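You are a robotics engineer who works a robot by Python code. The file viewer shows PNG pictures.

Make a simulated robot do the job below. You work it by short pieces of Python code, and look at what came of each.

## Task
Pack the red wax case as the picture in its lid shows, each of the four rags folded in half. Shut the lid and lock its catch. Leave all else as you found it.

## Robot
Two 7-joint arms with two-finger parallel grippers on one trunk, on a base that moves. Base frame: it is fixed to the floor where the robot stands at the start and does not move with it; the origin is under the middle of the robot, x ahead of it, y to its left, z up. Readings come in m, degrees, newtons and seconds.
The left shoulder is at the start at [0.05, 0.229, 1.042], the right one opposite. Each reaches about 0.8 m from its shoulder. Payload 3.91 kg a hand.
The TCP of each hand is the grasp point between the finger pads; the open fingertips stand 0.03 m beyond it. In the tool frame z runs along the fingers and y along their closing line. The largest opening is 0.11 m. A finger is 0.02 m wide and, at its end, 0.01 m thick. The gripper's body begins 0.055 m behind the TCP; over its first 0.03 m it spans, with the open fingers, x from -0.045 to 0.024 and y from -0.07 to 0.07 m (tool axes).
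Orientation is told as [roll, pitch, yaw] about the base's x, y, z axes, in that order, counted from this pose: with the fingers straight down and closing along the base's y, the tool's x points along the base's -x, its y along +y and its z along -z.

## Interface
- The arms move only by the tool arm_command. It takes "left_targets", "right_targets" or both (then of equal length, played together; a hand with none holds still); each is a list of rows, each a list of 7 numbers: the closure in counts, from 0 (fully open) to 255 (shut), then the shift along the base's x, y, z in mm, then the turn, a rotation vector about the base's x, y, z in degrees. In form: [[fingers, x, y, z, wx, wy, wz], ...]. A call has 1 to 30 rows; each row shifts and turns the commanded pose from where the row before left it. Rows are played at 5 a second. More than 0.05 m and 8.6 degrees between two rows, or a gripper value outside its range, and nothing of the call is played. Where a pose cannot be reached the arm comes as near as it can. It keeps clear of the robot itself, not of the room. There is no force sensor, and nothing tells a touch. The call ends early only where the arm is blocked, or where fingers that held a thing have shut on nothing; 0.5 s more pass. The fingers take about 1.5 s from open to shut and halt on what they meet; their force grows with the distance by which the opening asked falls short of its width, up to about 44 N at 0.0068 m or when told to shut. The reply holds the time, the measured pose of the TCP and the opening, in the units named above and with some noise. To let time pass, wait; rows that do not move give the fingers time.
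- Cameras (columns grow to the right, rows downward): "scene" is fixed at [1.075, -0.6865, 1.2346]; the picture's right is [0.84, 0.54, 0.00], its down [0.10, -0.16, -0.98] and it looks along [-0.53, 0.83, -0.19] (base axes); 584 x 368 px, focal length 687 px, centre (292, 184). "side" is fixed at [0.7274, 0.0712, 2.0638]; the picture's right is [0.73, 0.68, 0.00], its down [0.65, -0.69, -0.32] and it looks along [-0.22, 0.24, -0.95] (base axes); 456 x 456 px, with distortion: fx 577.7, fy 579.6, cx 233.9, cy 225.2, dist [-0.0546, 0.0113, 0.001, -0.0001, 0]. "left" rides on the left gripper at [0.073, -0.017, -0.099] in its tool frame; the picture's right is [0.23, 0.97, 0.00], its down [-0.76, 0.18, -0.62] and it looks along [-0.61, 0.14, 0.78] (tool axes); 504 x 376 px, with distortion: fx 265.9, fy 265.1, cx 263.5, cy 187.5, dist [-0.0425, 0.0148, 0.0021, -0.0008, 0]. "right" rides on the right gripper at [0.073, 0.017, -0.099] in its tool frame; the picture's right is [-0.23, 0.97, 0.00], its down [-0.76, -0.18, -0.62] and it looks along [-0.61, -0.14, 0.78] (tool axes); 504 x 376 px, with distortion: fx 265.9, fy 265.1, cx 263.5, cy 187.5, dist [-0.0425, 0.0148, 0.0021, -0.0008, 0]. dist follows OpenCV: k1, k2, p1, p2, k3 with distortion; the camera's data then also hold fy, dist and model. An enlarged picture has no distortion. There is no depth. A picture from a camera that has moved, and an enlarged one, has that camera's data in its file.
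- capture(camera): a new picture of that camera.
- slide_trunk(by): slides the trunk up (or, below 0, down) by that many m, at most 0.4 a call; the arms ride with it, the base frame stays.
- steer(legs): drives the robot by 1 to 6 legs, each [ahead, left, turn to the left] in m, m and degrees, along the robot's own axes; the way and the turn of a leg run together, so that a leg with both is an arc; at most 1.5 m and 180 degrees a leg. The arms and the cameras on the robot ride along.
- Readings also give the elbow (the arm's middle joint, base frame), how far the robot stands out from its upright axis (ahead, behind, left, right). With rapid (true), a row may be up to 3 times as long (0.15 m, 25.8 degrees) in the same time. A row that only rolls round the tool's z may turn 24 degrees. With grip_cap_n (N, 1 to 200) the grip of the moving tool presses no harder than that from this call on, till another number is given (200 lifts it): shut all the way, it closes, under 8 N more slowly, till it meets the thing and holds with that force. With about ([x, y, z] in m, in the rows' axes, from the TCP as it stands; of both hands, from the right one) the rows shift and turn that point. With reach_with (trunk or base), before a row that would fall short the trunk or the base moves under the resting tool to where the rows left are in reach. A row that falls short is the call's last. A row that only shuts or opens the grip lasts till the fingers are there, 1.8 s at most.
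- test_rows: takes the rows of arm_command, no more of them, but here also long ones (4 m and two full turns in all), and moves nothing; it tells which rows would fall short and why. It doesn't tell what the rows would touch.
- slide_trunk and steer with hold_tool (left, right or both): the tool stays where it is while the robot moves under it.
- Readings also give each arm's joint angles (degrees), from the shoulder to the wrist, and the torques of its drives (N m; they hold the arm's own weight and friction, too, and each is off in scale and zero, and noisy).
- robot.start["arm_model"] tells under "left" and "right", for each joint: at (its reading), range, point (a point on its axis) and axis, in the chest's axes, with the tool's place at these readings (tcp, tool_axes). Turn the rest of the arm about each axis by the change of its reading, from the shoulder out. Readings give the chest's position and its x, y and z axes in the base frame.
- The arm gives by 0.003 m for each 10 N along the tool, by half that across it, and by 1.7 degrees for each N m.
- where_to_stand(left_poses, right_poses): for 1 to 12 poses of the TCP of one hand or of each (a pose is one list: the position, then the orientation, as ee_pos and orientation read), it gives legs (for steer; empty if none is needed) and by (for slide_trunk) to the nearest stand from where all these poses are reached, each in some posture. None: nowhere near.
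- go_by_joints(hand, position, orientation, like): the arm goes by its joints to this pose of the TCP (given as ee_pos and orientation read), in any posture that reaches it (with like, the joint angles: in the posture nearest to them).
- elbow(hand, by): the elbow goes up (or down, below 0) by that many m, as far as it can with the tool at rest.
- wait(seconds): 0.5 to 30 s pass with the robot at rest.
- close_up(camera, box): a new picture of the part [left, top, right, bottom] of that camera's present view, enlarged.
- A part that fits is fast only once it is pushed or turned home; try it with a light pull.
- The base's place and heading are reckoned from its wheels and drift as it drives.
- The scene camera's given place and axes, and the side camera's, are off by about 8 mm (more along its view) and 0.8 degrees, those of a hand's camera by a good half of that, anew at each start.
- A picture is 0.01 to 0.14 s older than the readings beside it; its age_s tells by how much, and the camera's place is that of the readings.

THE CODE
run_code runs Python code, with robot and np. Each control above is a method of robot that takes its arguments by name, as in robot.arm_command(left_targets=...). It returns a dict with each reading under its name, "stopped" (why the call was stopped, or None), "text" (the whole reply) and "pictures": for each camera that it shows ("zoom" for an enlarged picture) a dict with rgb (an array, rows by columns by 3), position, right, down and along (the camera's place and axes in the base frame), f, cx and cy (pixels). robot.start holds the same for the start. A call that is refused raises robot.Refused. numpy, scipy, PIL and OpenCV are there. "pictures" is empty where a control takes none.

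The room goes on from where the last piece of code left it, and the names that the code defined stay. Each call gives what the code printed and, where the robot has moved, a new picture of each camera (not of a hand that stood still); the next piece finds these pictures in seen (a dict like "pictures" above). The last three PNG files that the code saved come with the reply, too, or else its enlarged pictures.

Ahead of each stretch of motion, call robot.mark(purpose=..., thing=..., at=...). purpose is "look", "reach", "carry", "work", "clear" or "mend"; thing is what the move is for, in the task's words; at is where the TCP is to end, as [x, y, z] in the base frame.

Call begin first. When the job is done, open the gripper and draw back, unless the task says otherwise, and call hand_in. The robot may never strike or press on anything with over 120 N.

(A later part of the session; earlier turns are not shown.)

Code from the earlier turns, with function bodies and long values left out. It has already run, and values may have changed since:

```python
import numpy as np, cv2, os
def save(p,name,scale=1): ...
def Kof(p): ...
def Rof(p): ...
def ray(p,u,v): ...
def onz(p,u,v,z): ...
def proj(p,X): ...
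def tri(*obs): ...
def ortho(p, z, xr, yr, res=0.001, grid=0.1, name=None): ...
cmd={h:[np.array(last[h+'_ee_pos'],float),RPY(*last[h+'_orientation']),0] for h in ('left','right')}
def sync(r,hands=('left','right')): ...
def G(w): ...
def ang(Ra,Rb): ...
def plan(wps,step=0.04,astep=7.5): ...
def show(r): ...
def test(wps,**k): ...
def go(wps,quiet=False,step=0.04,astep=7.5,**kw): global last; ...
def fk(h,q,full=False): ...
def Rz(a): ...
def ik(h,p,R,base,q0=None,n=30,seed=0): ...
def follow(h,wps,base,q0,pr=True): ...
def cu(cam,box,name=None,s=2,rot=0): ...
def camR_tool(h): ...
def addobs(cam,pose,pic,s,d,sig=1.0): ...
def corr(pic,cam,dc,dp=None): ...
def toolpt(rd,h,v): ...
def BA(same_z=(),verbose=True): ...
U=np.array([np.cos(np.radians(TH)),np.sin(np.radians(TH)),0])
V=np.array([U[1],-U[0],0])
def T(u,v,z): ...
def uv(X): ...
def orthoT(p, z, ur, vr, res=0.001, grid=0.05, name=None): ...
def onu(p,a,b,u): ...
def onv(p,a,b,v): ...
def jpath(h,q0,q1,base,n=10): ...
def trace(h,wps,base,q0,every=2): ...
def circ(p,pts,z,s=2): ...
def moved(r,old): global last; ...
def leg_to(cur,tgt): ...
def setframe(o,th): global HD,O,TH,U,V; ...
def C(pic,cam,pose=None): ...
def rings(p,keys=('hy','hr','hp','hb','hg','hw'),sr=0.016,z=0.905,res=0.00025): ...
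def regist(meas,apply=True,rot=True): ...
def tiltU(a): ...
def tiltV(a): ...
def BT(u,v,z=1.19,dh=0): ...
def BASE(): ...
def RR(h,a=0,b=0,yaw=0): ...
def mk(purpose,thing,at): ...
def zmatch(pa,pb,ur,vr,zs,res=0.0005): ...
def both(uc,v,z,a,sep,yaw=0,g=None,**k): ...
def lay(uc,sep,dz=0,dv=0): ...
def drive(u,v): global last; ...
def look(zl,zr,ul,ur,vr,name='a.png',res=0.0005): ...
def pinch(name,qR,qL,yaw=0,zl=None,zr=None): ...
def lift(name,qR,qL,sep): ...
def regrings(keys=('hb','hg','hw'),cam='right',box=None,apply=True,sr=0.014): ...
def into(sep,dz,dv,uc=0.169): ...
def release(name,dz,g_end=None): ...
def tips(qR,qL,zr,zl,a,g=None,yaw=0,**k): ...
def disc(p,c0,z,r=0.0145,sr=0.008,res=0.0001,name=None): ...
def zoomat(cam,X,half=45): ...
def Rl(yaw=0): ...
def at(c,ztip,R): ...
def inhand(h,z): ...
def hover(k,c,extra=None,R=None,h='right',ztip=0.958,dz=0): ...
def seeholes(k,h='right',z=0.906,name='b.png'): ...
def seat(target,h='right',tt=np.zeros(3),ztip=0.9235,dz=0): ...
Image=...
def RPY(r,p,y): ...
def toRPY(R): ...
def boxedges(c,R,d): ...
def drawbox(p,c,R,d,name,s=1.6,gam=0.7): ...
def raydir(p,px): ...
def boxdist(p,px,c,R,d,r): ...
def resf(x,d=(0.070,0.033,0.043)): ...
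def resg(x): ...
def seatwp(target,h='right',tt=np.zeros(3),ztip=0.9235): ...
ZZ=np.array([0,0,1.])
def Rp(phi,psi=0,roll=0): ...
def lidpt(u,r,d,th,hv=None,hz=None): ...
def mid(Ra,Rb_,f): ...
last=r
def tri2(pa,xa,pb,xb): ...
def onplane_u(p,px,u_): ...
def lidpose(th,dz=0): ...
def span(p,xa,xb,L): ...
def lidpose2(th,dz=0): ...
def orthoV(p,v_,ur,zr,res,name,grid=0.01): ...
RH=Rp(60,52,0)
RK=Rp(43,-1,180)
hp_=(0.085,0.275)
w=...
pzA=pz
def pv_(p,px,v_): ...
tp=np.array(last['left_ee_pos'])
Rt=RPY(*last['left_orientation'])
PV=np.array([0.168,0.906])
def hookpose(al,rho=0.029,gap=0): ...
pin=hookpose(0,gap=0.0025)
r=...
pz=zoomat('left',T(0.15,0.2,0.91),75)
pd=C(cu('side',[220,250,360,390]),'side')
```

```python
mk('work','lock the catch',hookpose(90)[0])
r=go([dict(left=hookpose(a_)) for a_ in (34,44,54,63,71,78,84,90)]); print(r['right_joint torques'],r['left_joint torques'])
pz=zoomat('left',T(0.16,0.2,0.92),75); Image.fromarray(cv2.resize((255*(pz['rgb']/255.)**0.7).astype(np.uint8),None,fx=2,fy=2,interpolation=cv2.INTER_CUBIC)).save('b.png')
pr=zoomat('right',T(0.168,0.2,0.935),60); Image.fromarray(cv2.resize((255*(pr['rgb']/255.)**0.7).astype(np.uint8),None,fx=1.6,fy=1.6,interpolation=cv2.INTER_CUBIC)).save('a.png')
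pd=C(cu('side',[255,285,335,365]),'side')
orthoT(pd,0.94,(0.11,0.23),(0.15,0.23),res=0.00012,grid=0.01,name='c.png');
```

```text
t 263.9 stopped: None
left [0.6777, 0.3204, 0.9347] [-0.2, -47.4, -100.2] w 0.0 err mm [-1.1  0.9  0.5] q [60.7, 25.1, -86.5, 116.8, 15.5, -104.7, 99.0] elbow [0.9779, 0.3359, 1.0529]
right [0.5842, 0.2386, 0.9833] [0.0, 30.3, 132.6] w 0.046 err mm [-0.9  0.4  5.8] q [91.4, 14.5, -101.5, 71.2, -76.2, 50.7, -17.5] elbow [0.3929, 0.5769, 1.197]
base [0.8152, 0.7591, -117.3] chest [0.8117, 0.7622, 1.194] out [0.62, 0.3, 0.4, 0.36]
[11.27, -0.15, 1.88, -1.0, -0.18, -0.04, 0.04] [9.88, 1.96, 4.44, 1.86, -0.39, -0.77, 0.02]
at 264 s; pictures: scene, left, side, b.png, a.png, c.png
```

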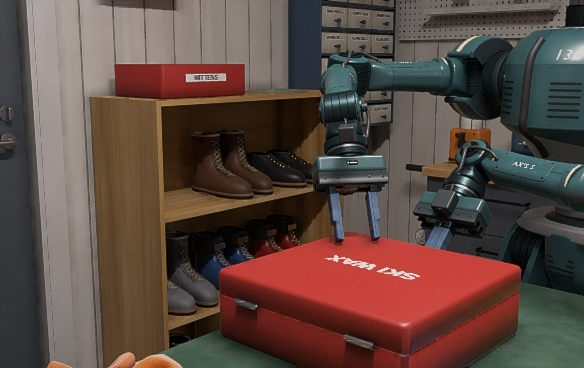

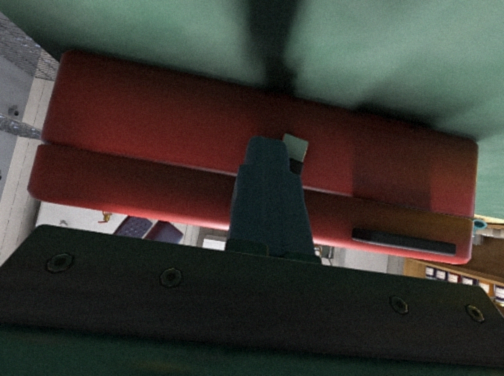

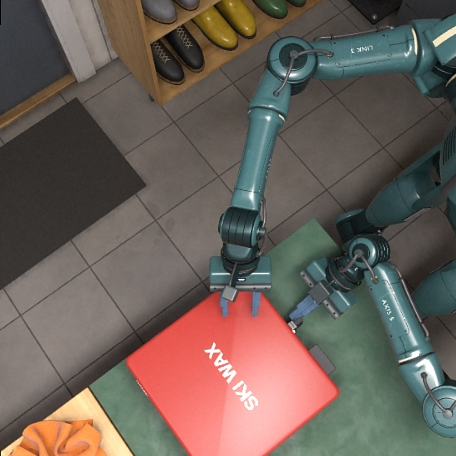

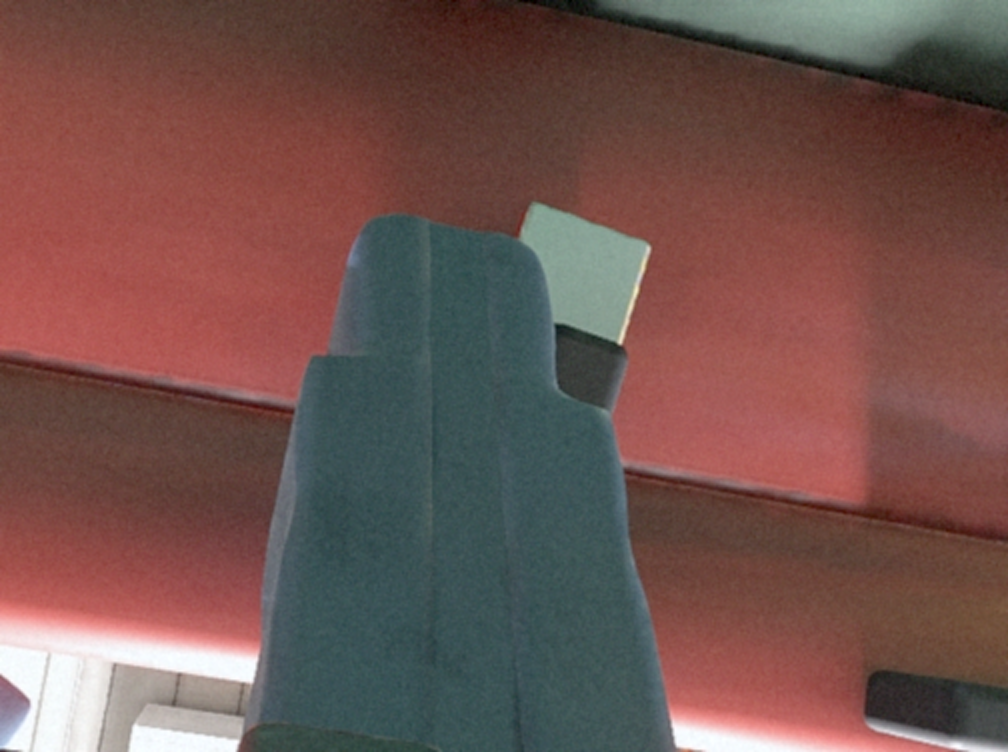

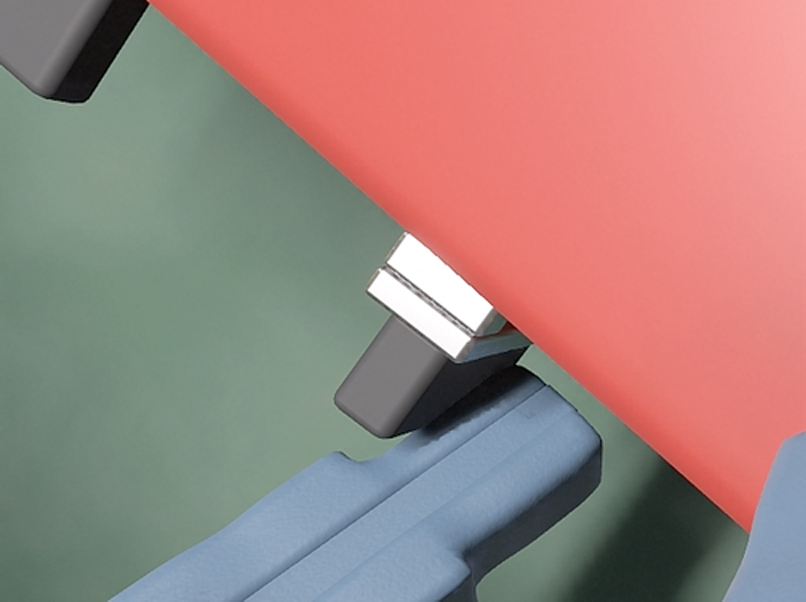

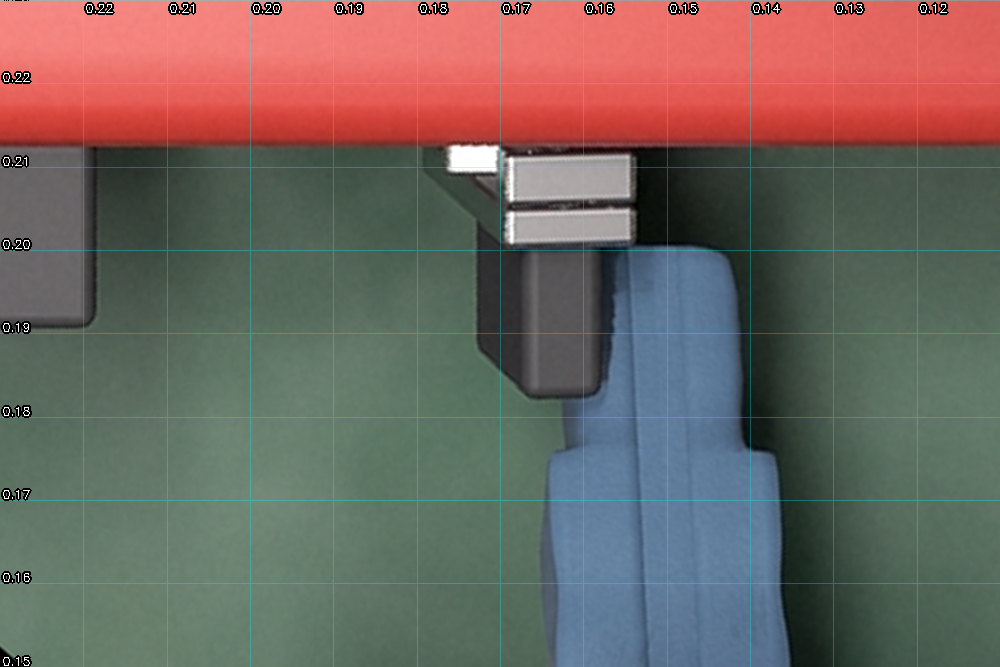

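```python
p0=cmd['left'][0].copy()
mk('work','lock the catch',p0+0.0042*U)
r=go([dict(left=(p0+0.0042*U,RK,255),n=2)]); print(r['right_joint torques'],r['left_joint torques'])
pz=zoomat('left',T(0.16,0.2,0.92),75); Image.fromarray(cv2.resize((255*(pz['rgb']/255.)**0.7).astype(np.uint8),None,fx=2,fy=2,interpolation=cv2.INTER_CUBIC)).save('b.png')
pd=C(cu('side',[255,285,335,365]),'side')
orthoT(pd,0.94,(0.11,0.23),(0.15,0.23),res=0.00012,grid=0.01,name='c.png');
```

```text
t 264.5 stopped: None
left [0.6793, 0.3201, 0.9349] [-0.3, -47.4, -100.4] w 0.0 err mm [-3.7  1.3  0.7] q [60.6, 25.7, -86.5, 117.4, 15.4, -104.4, 98.9] elbow [0.9811, 0.335, 1.0541]
right [0.5842, 0.2387, 0.9833] [0.0, 30.4, 132.6] w 0.046 err mm [-0.9  0.5  5.8] q [91.5, 14.6, -101.5, 71.3, -76.2, 50.7, -17.4] elbow [0.3932, 0.577, 1.1979]
base [0.8152, 0.7591, -117.3] chest [0.8112, 0.7621, 1.1938] out [0.62, 0.3, 0.4, 0.36]
[11.75, 1.15, 1.15, -0.85, -0.41, 0.05, 0.1] [9.51, 3.58, 4.35, 2.31, -0.18, -1.66, 0.06]
at 265 s; pictures: scene, side, b.png, c.png
```

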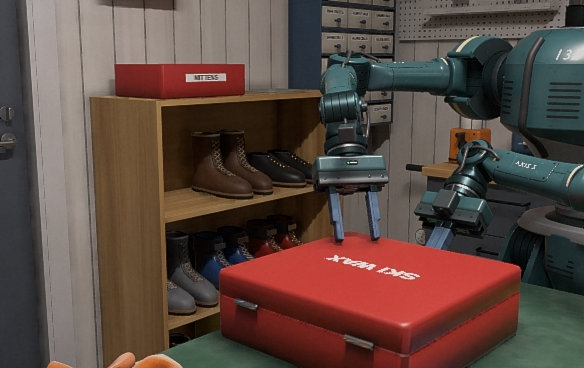

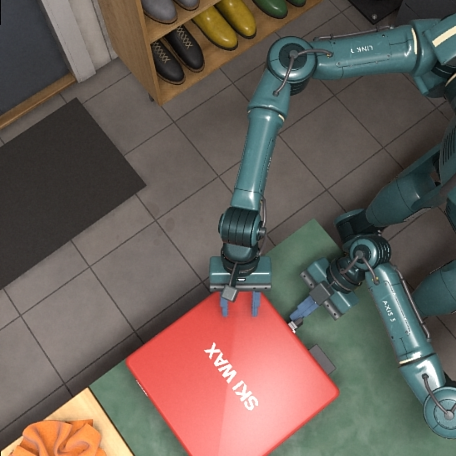

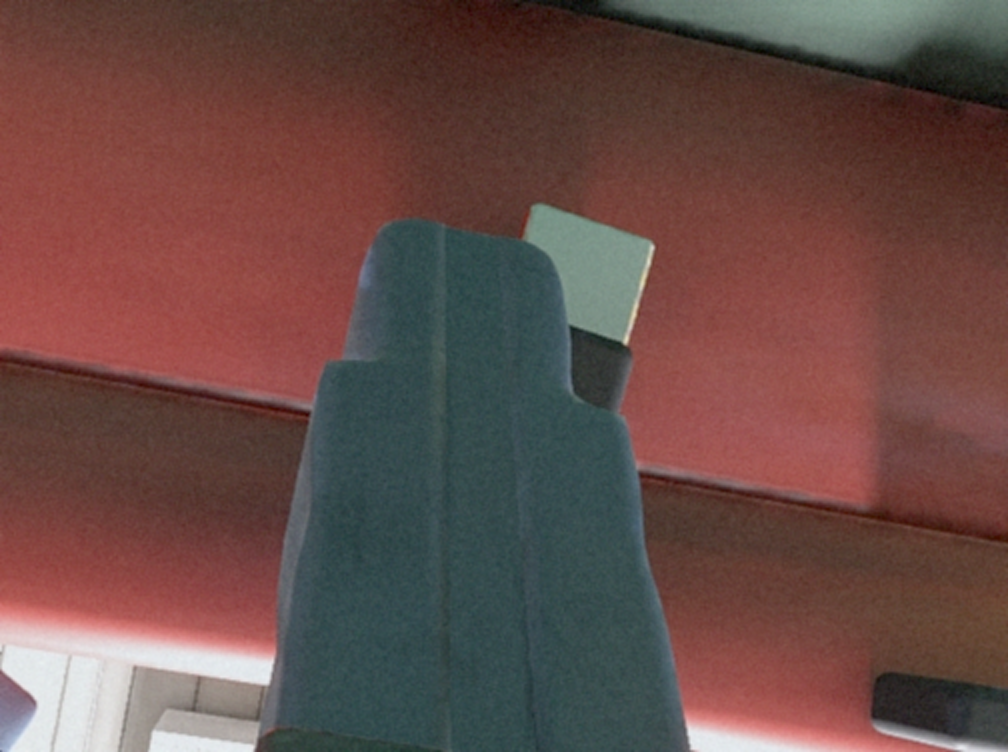

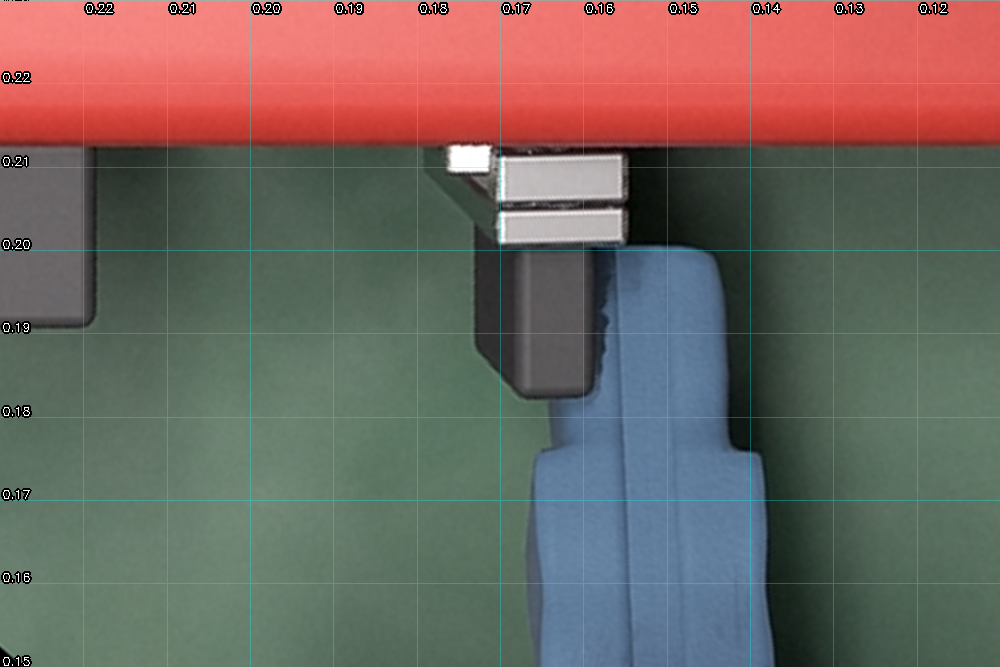

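```python
p0=cmd['left'][0].copy()
mk('work','lock the catch',p0+0.0035*U+0.007*ZZ)
r=go([dict(left=(p0+0.007*ZZ,RK,255),right=(at(hp_,0.949,RH),RH,None),n=2),dict(left=(p0+0.0035*U+0.007*ZZ,RK,255),n=2)]); print(r['right_joint torques'],r['left_joint torques'])
pz=zoomat('left',T(0.16,0.2,0.92),75); Image.fromarray(cv2.resize((255*(pz['rgb']/255.)**0.7).astype(np.uint8),None,fx=2,fy=2,interpolation=cv2.INTER_CUBIC)).save('b.png')
pd=C(cu('side',[255,285,335,365]),'side')
orthoT(pd,0.94,(0.11,0.23),(0.15,0.23),res=0.00012,grid=0.01,name='c.png');
```

```text
t 265.6 stopped: None
left [0.6832, 0.3195, 0.9367] [-0.4, -46.5, -100.6] w 0.0 err mm [-3.2  1.3 -4.5] q [60.6, 26.6, -85.7, 118.3, 16.5, -104.2, 98.3] elbow [0.9859, 0.3349, 1.0551]
right [0.5841, 0.2387, 0.9833] [0.0, 30.5, 132.6] w 0.046 err mm [-1.   0.5  8.3] q [91.4, 14.6, -101.4, 71.4, -76.3, 50.6, -17.4] elbow [0.393, 0.5769, 1.1971]
base [0.8152, 0.7591, -117.3] chest [0.811, 0.7622, 1.1938] out [0.62, 0.3, 0.41, 0.36]
[8.8, 1.04, 0.58, -0.95, -0.77, 0.13, 0.02] [13.26, 4.09, 6.9, 3.23, -1.44, -2.6, 0.04]
at 266 s; pictures: scene, left, side, b.png, c.png
```

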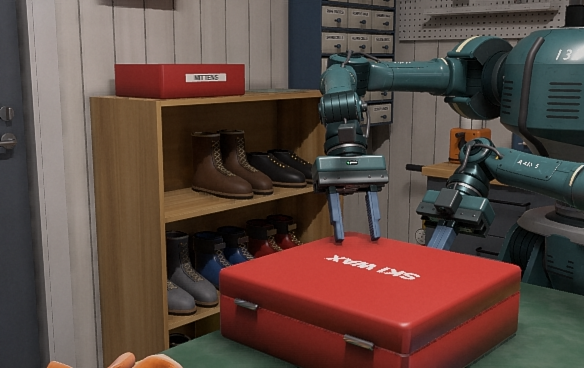

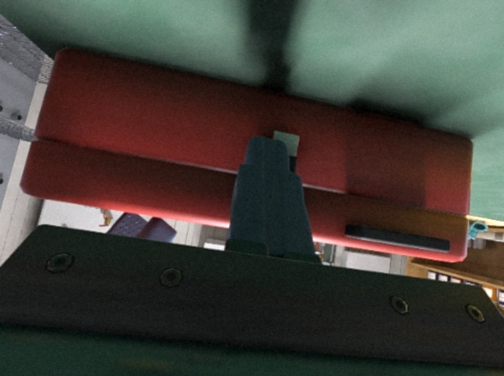

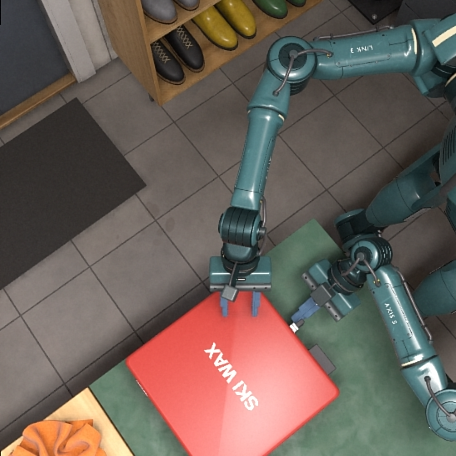

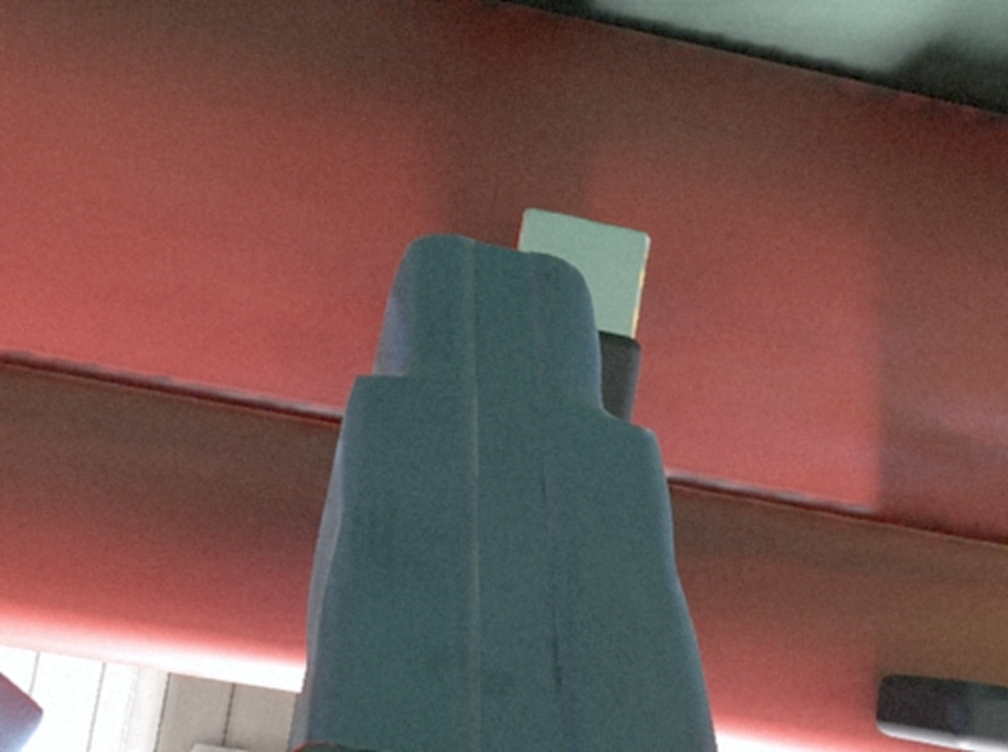

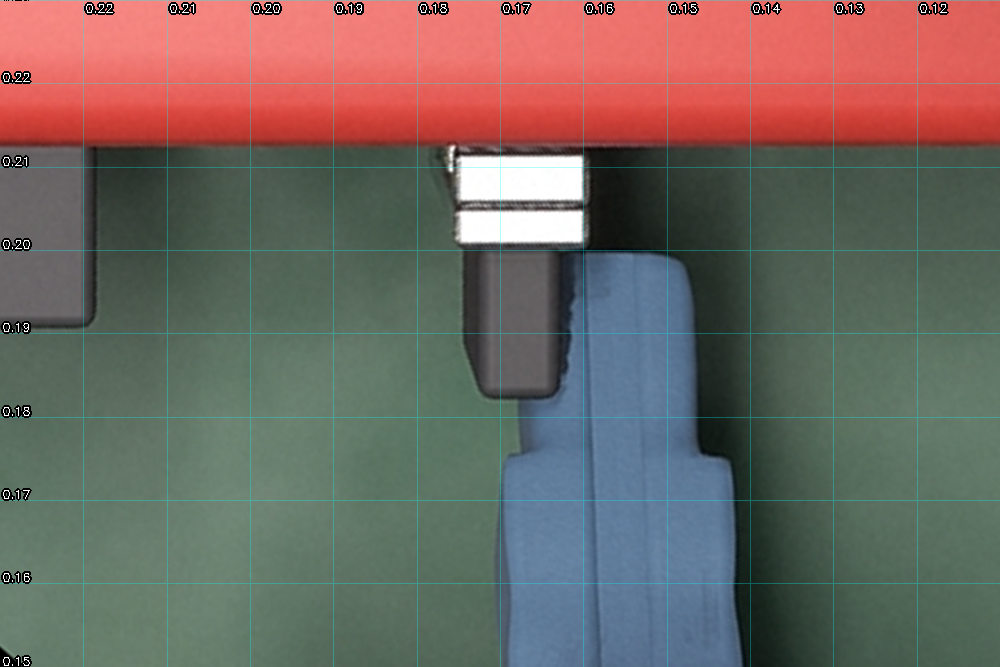

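```python
p0=cmd['left'][0].copy()
mk('work','lock the catch',p0+0.0022*U-0.002*ZZ)
r=go([dict(left=(p0+0.0022*U-0.002*ZZ,RK,255),n=2)]); print(r['right_joint torques'],r['left_joint torques'])
pd=C(cu('side',[255,285,335,365]),'side')
orthoT(pd,0.94,(0.11,0.23),(0.15,0.23),res=0.00012,grid=0.01,name='c.png');
```

```text
t 266.3 stopped: None
left [0.6828, 0.3196, 0.9369] [-1.1, -46.6, -100.5] w 0.0 err mm [-5.8  1.7 -2.3] q [61.2, 27.0, -86.5, 118.6, 16.8, -103.3, 99.0] elbow [0.988, 0.3331, 1.058]
right [0.5841, 0.2387, 0.9833] [0.0, 30.6, 132.6] w 0.046 err mm [-1.   0.5  8.3] q [91.4, 14.6, -101.5, 71.4, -76.3, 50.4, -17.4] elbow [0.3928, 0.577, 1.1981]
base [0.8152, 0.7591, -117.3] chest [0.8105, 0.7623, 1.1941] out [0.62, 0.3, 0.41, 0.36]
[8.58, 1.03, 0.4, -1.32, -1.07, 0.15, 0.06] [12.52, 6.49, 5.4, 2.0, -0.95, -3.39, 0.06]
at 266 s; pictures: scene, side, c.png
```

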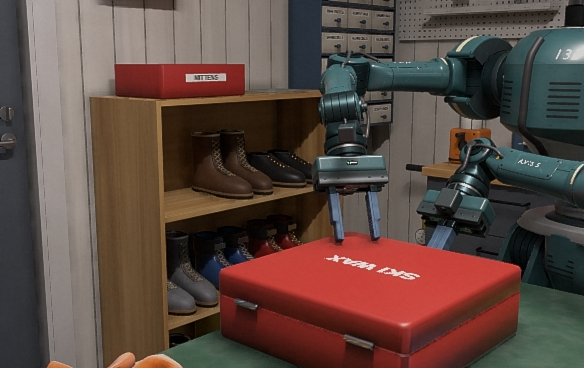

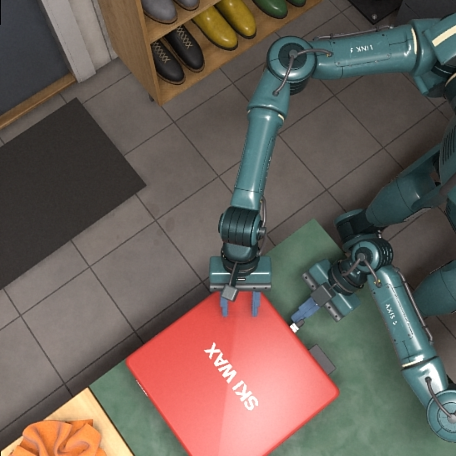

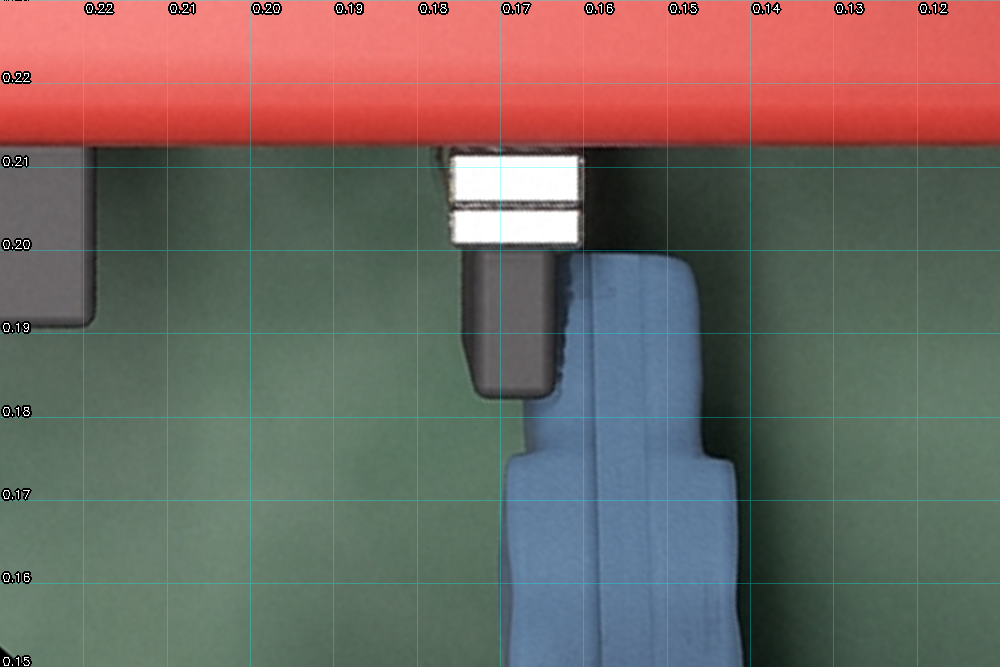

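```python
p0=cmd['left'][0].copy()
w=[dict(left=(p0-0.012*U-0.002*ZZ,RK,255),n=1),
   dict(left=(p0-0.014*U-0.035*V+0.008*ZZ,RK,255),right=(at(hp_,0.975,RH),RH,None),step=0.025),
   dict(left=(at((0.165,0.095),0.955,RK),RK,0),right=(at((0.01,0.19),1.06,RH),RH,0),step=0.035)]
mk('clear','catch and lid of the wax case',w[-1]['left'][0])
r=go(w,grip_cap_n=200)
r=robot.wait(seconds=1.0); last=r; show(r)
pz=zoomat('left',T(0.168,0.2,0.92),45); Image.fromarray(cv2.resize((255*(pz['rgb']/255.)**0.7).astype(np.uint8),None,fx=2,fy=2,interpolation=cv2.INTER_CUBIC)).save('b.png')
pd=C(cu('side',[255,285,335,365]),'side')
orthoT(pd,0.94,(0.11,0.23),(0.15,0.23),res=0.00012,grid=0.01,name='c.png');
cu('scene',[200,200,560,368],'a.png',1.6);
```

```text
t 268.4 stopped: None
left [0.7083, 0.4124, 0.975] [0.0, -47.0, -100.5] w 0.1095 err mm [ 0.8 -0.9 -0.5] q [83.0, 16.0, -105.5, 132.7, 38.7, -114.9, 130.1] elbow [0.915, 0.315, 1.1519]
right [0.5246, 0.3348, 1.0858] [0.2, 30.0, 132.6] w 0.11 err mm [-0.4  0.5 -0.2] q [104.8, 36.2, -99.9, 96.1, -72.0, 58.3, -13.0] elbow [0.3201, 0.671, 1.258]
base [0.8153, 0.7591, -117.2] chest [0.8118, 0.7611, 1.1943] out [0.58, 0.3, 0.37, 0.46]
t 269.4 stopped: None
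left [0.708, 0.4125, 0.9751] [0.0, -46.9, -100.5] w 0.1095 err mm [ 0.5 -0.8 -0.4] q [83.0, 16.0, -105.4, 132.7, 38.7, -114.9, 129.9] elbow [0.915, 0.315, 1.1519]
right [0.5245, 0.3349, 1.0856] [0.2, 30.0, 132.6] w 0.11 err mm [-0.5  0.6 -0.4] q [104.7, 36.1, -99.9, 96.0, -72.0, 58.3, -13.0] elbow [0.321, 0.671, 1.258]
base [0.8153, 0.7591, -117.2] chest [0.8117, 0.7614, 1.1943] out [0.58, 0.3, 0.37, 0.46]
at 269 s; pictures: scene, right, left, side, b.png, c.png, a.png
```

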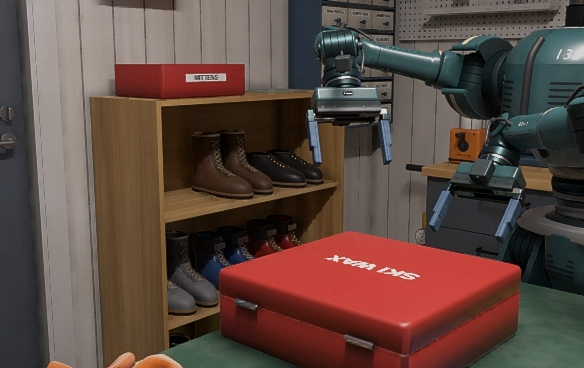

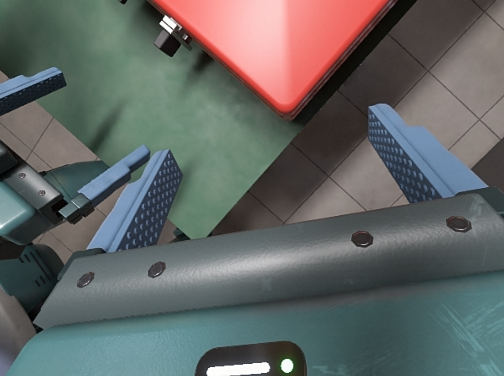

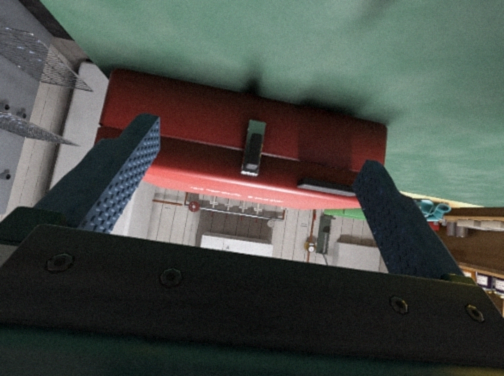

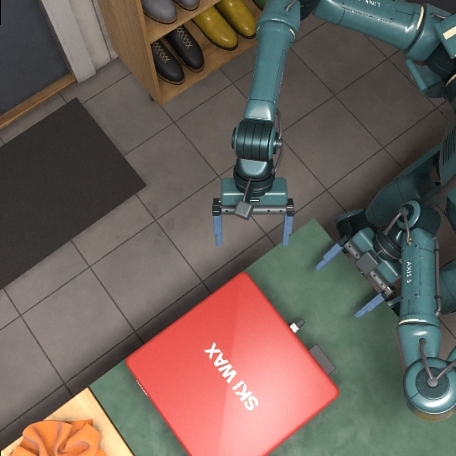

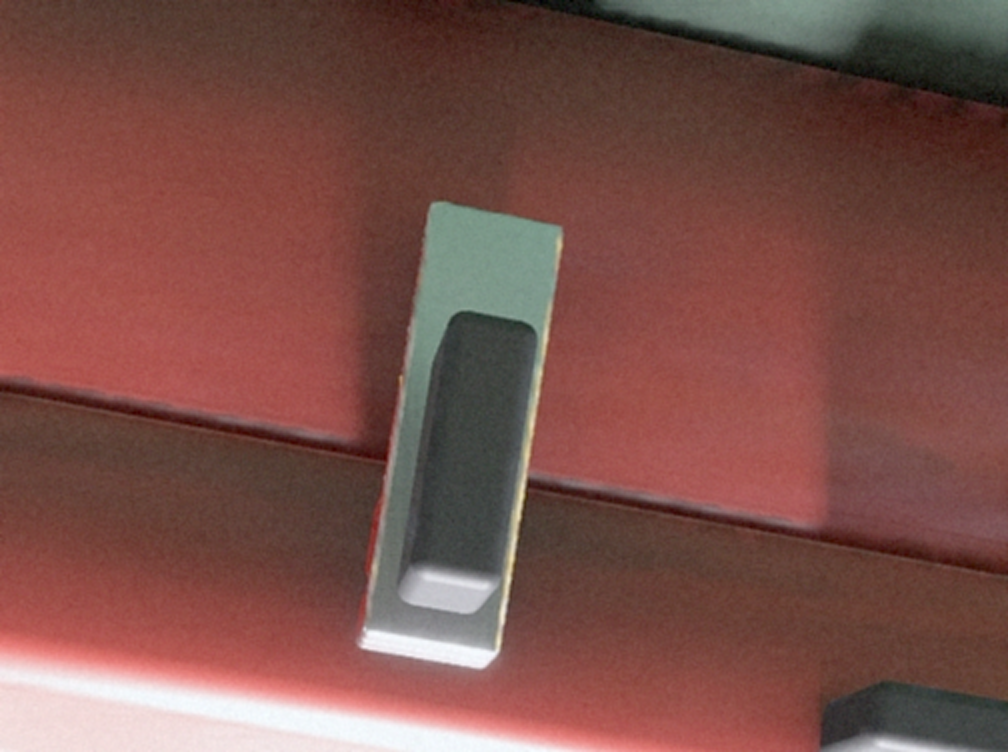

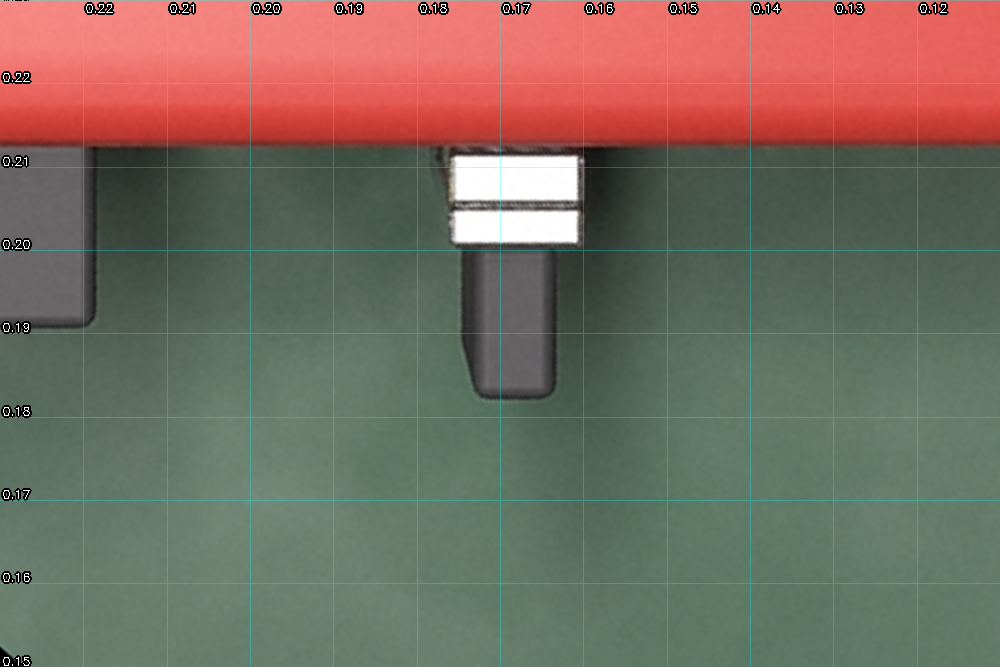

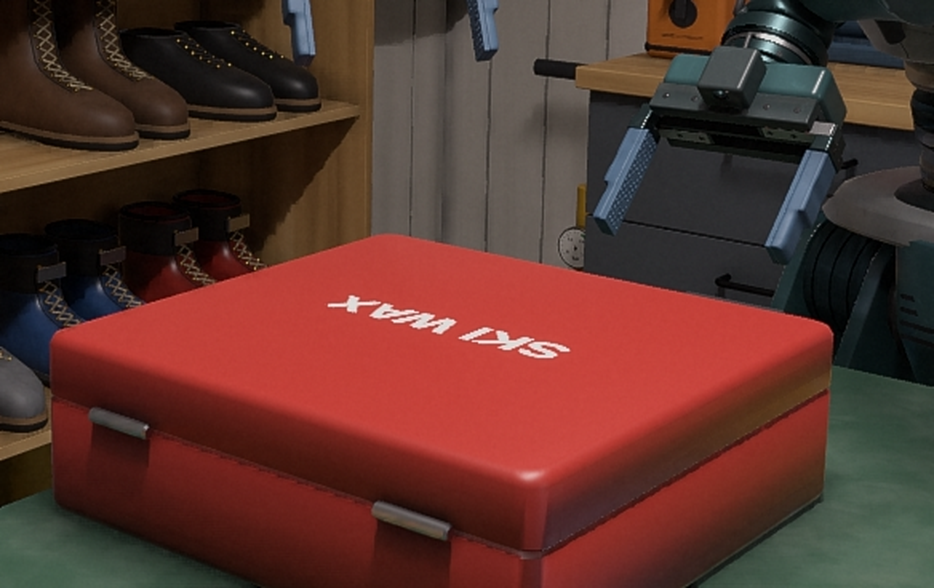

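Request:
hand_in()

```text
Handed in.
```

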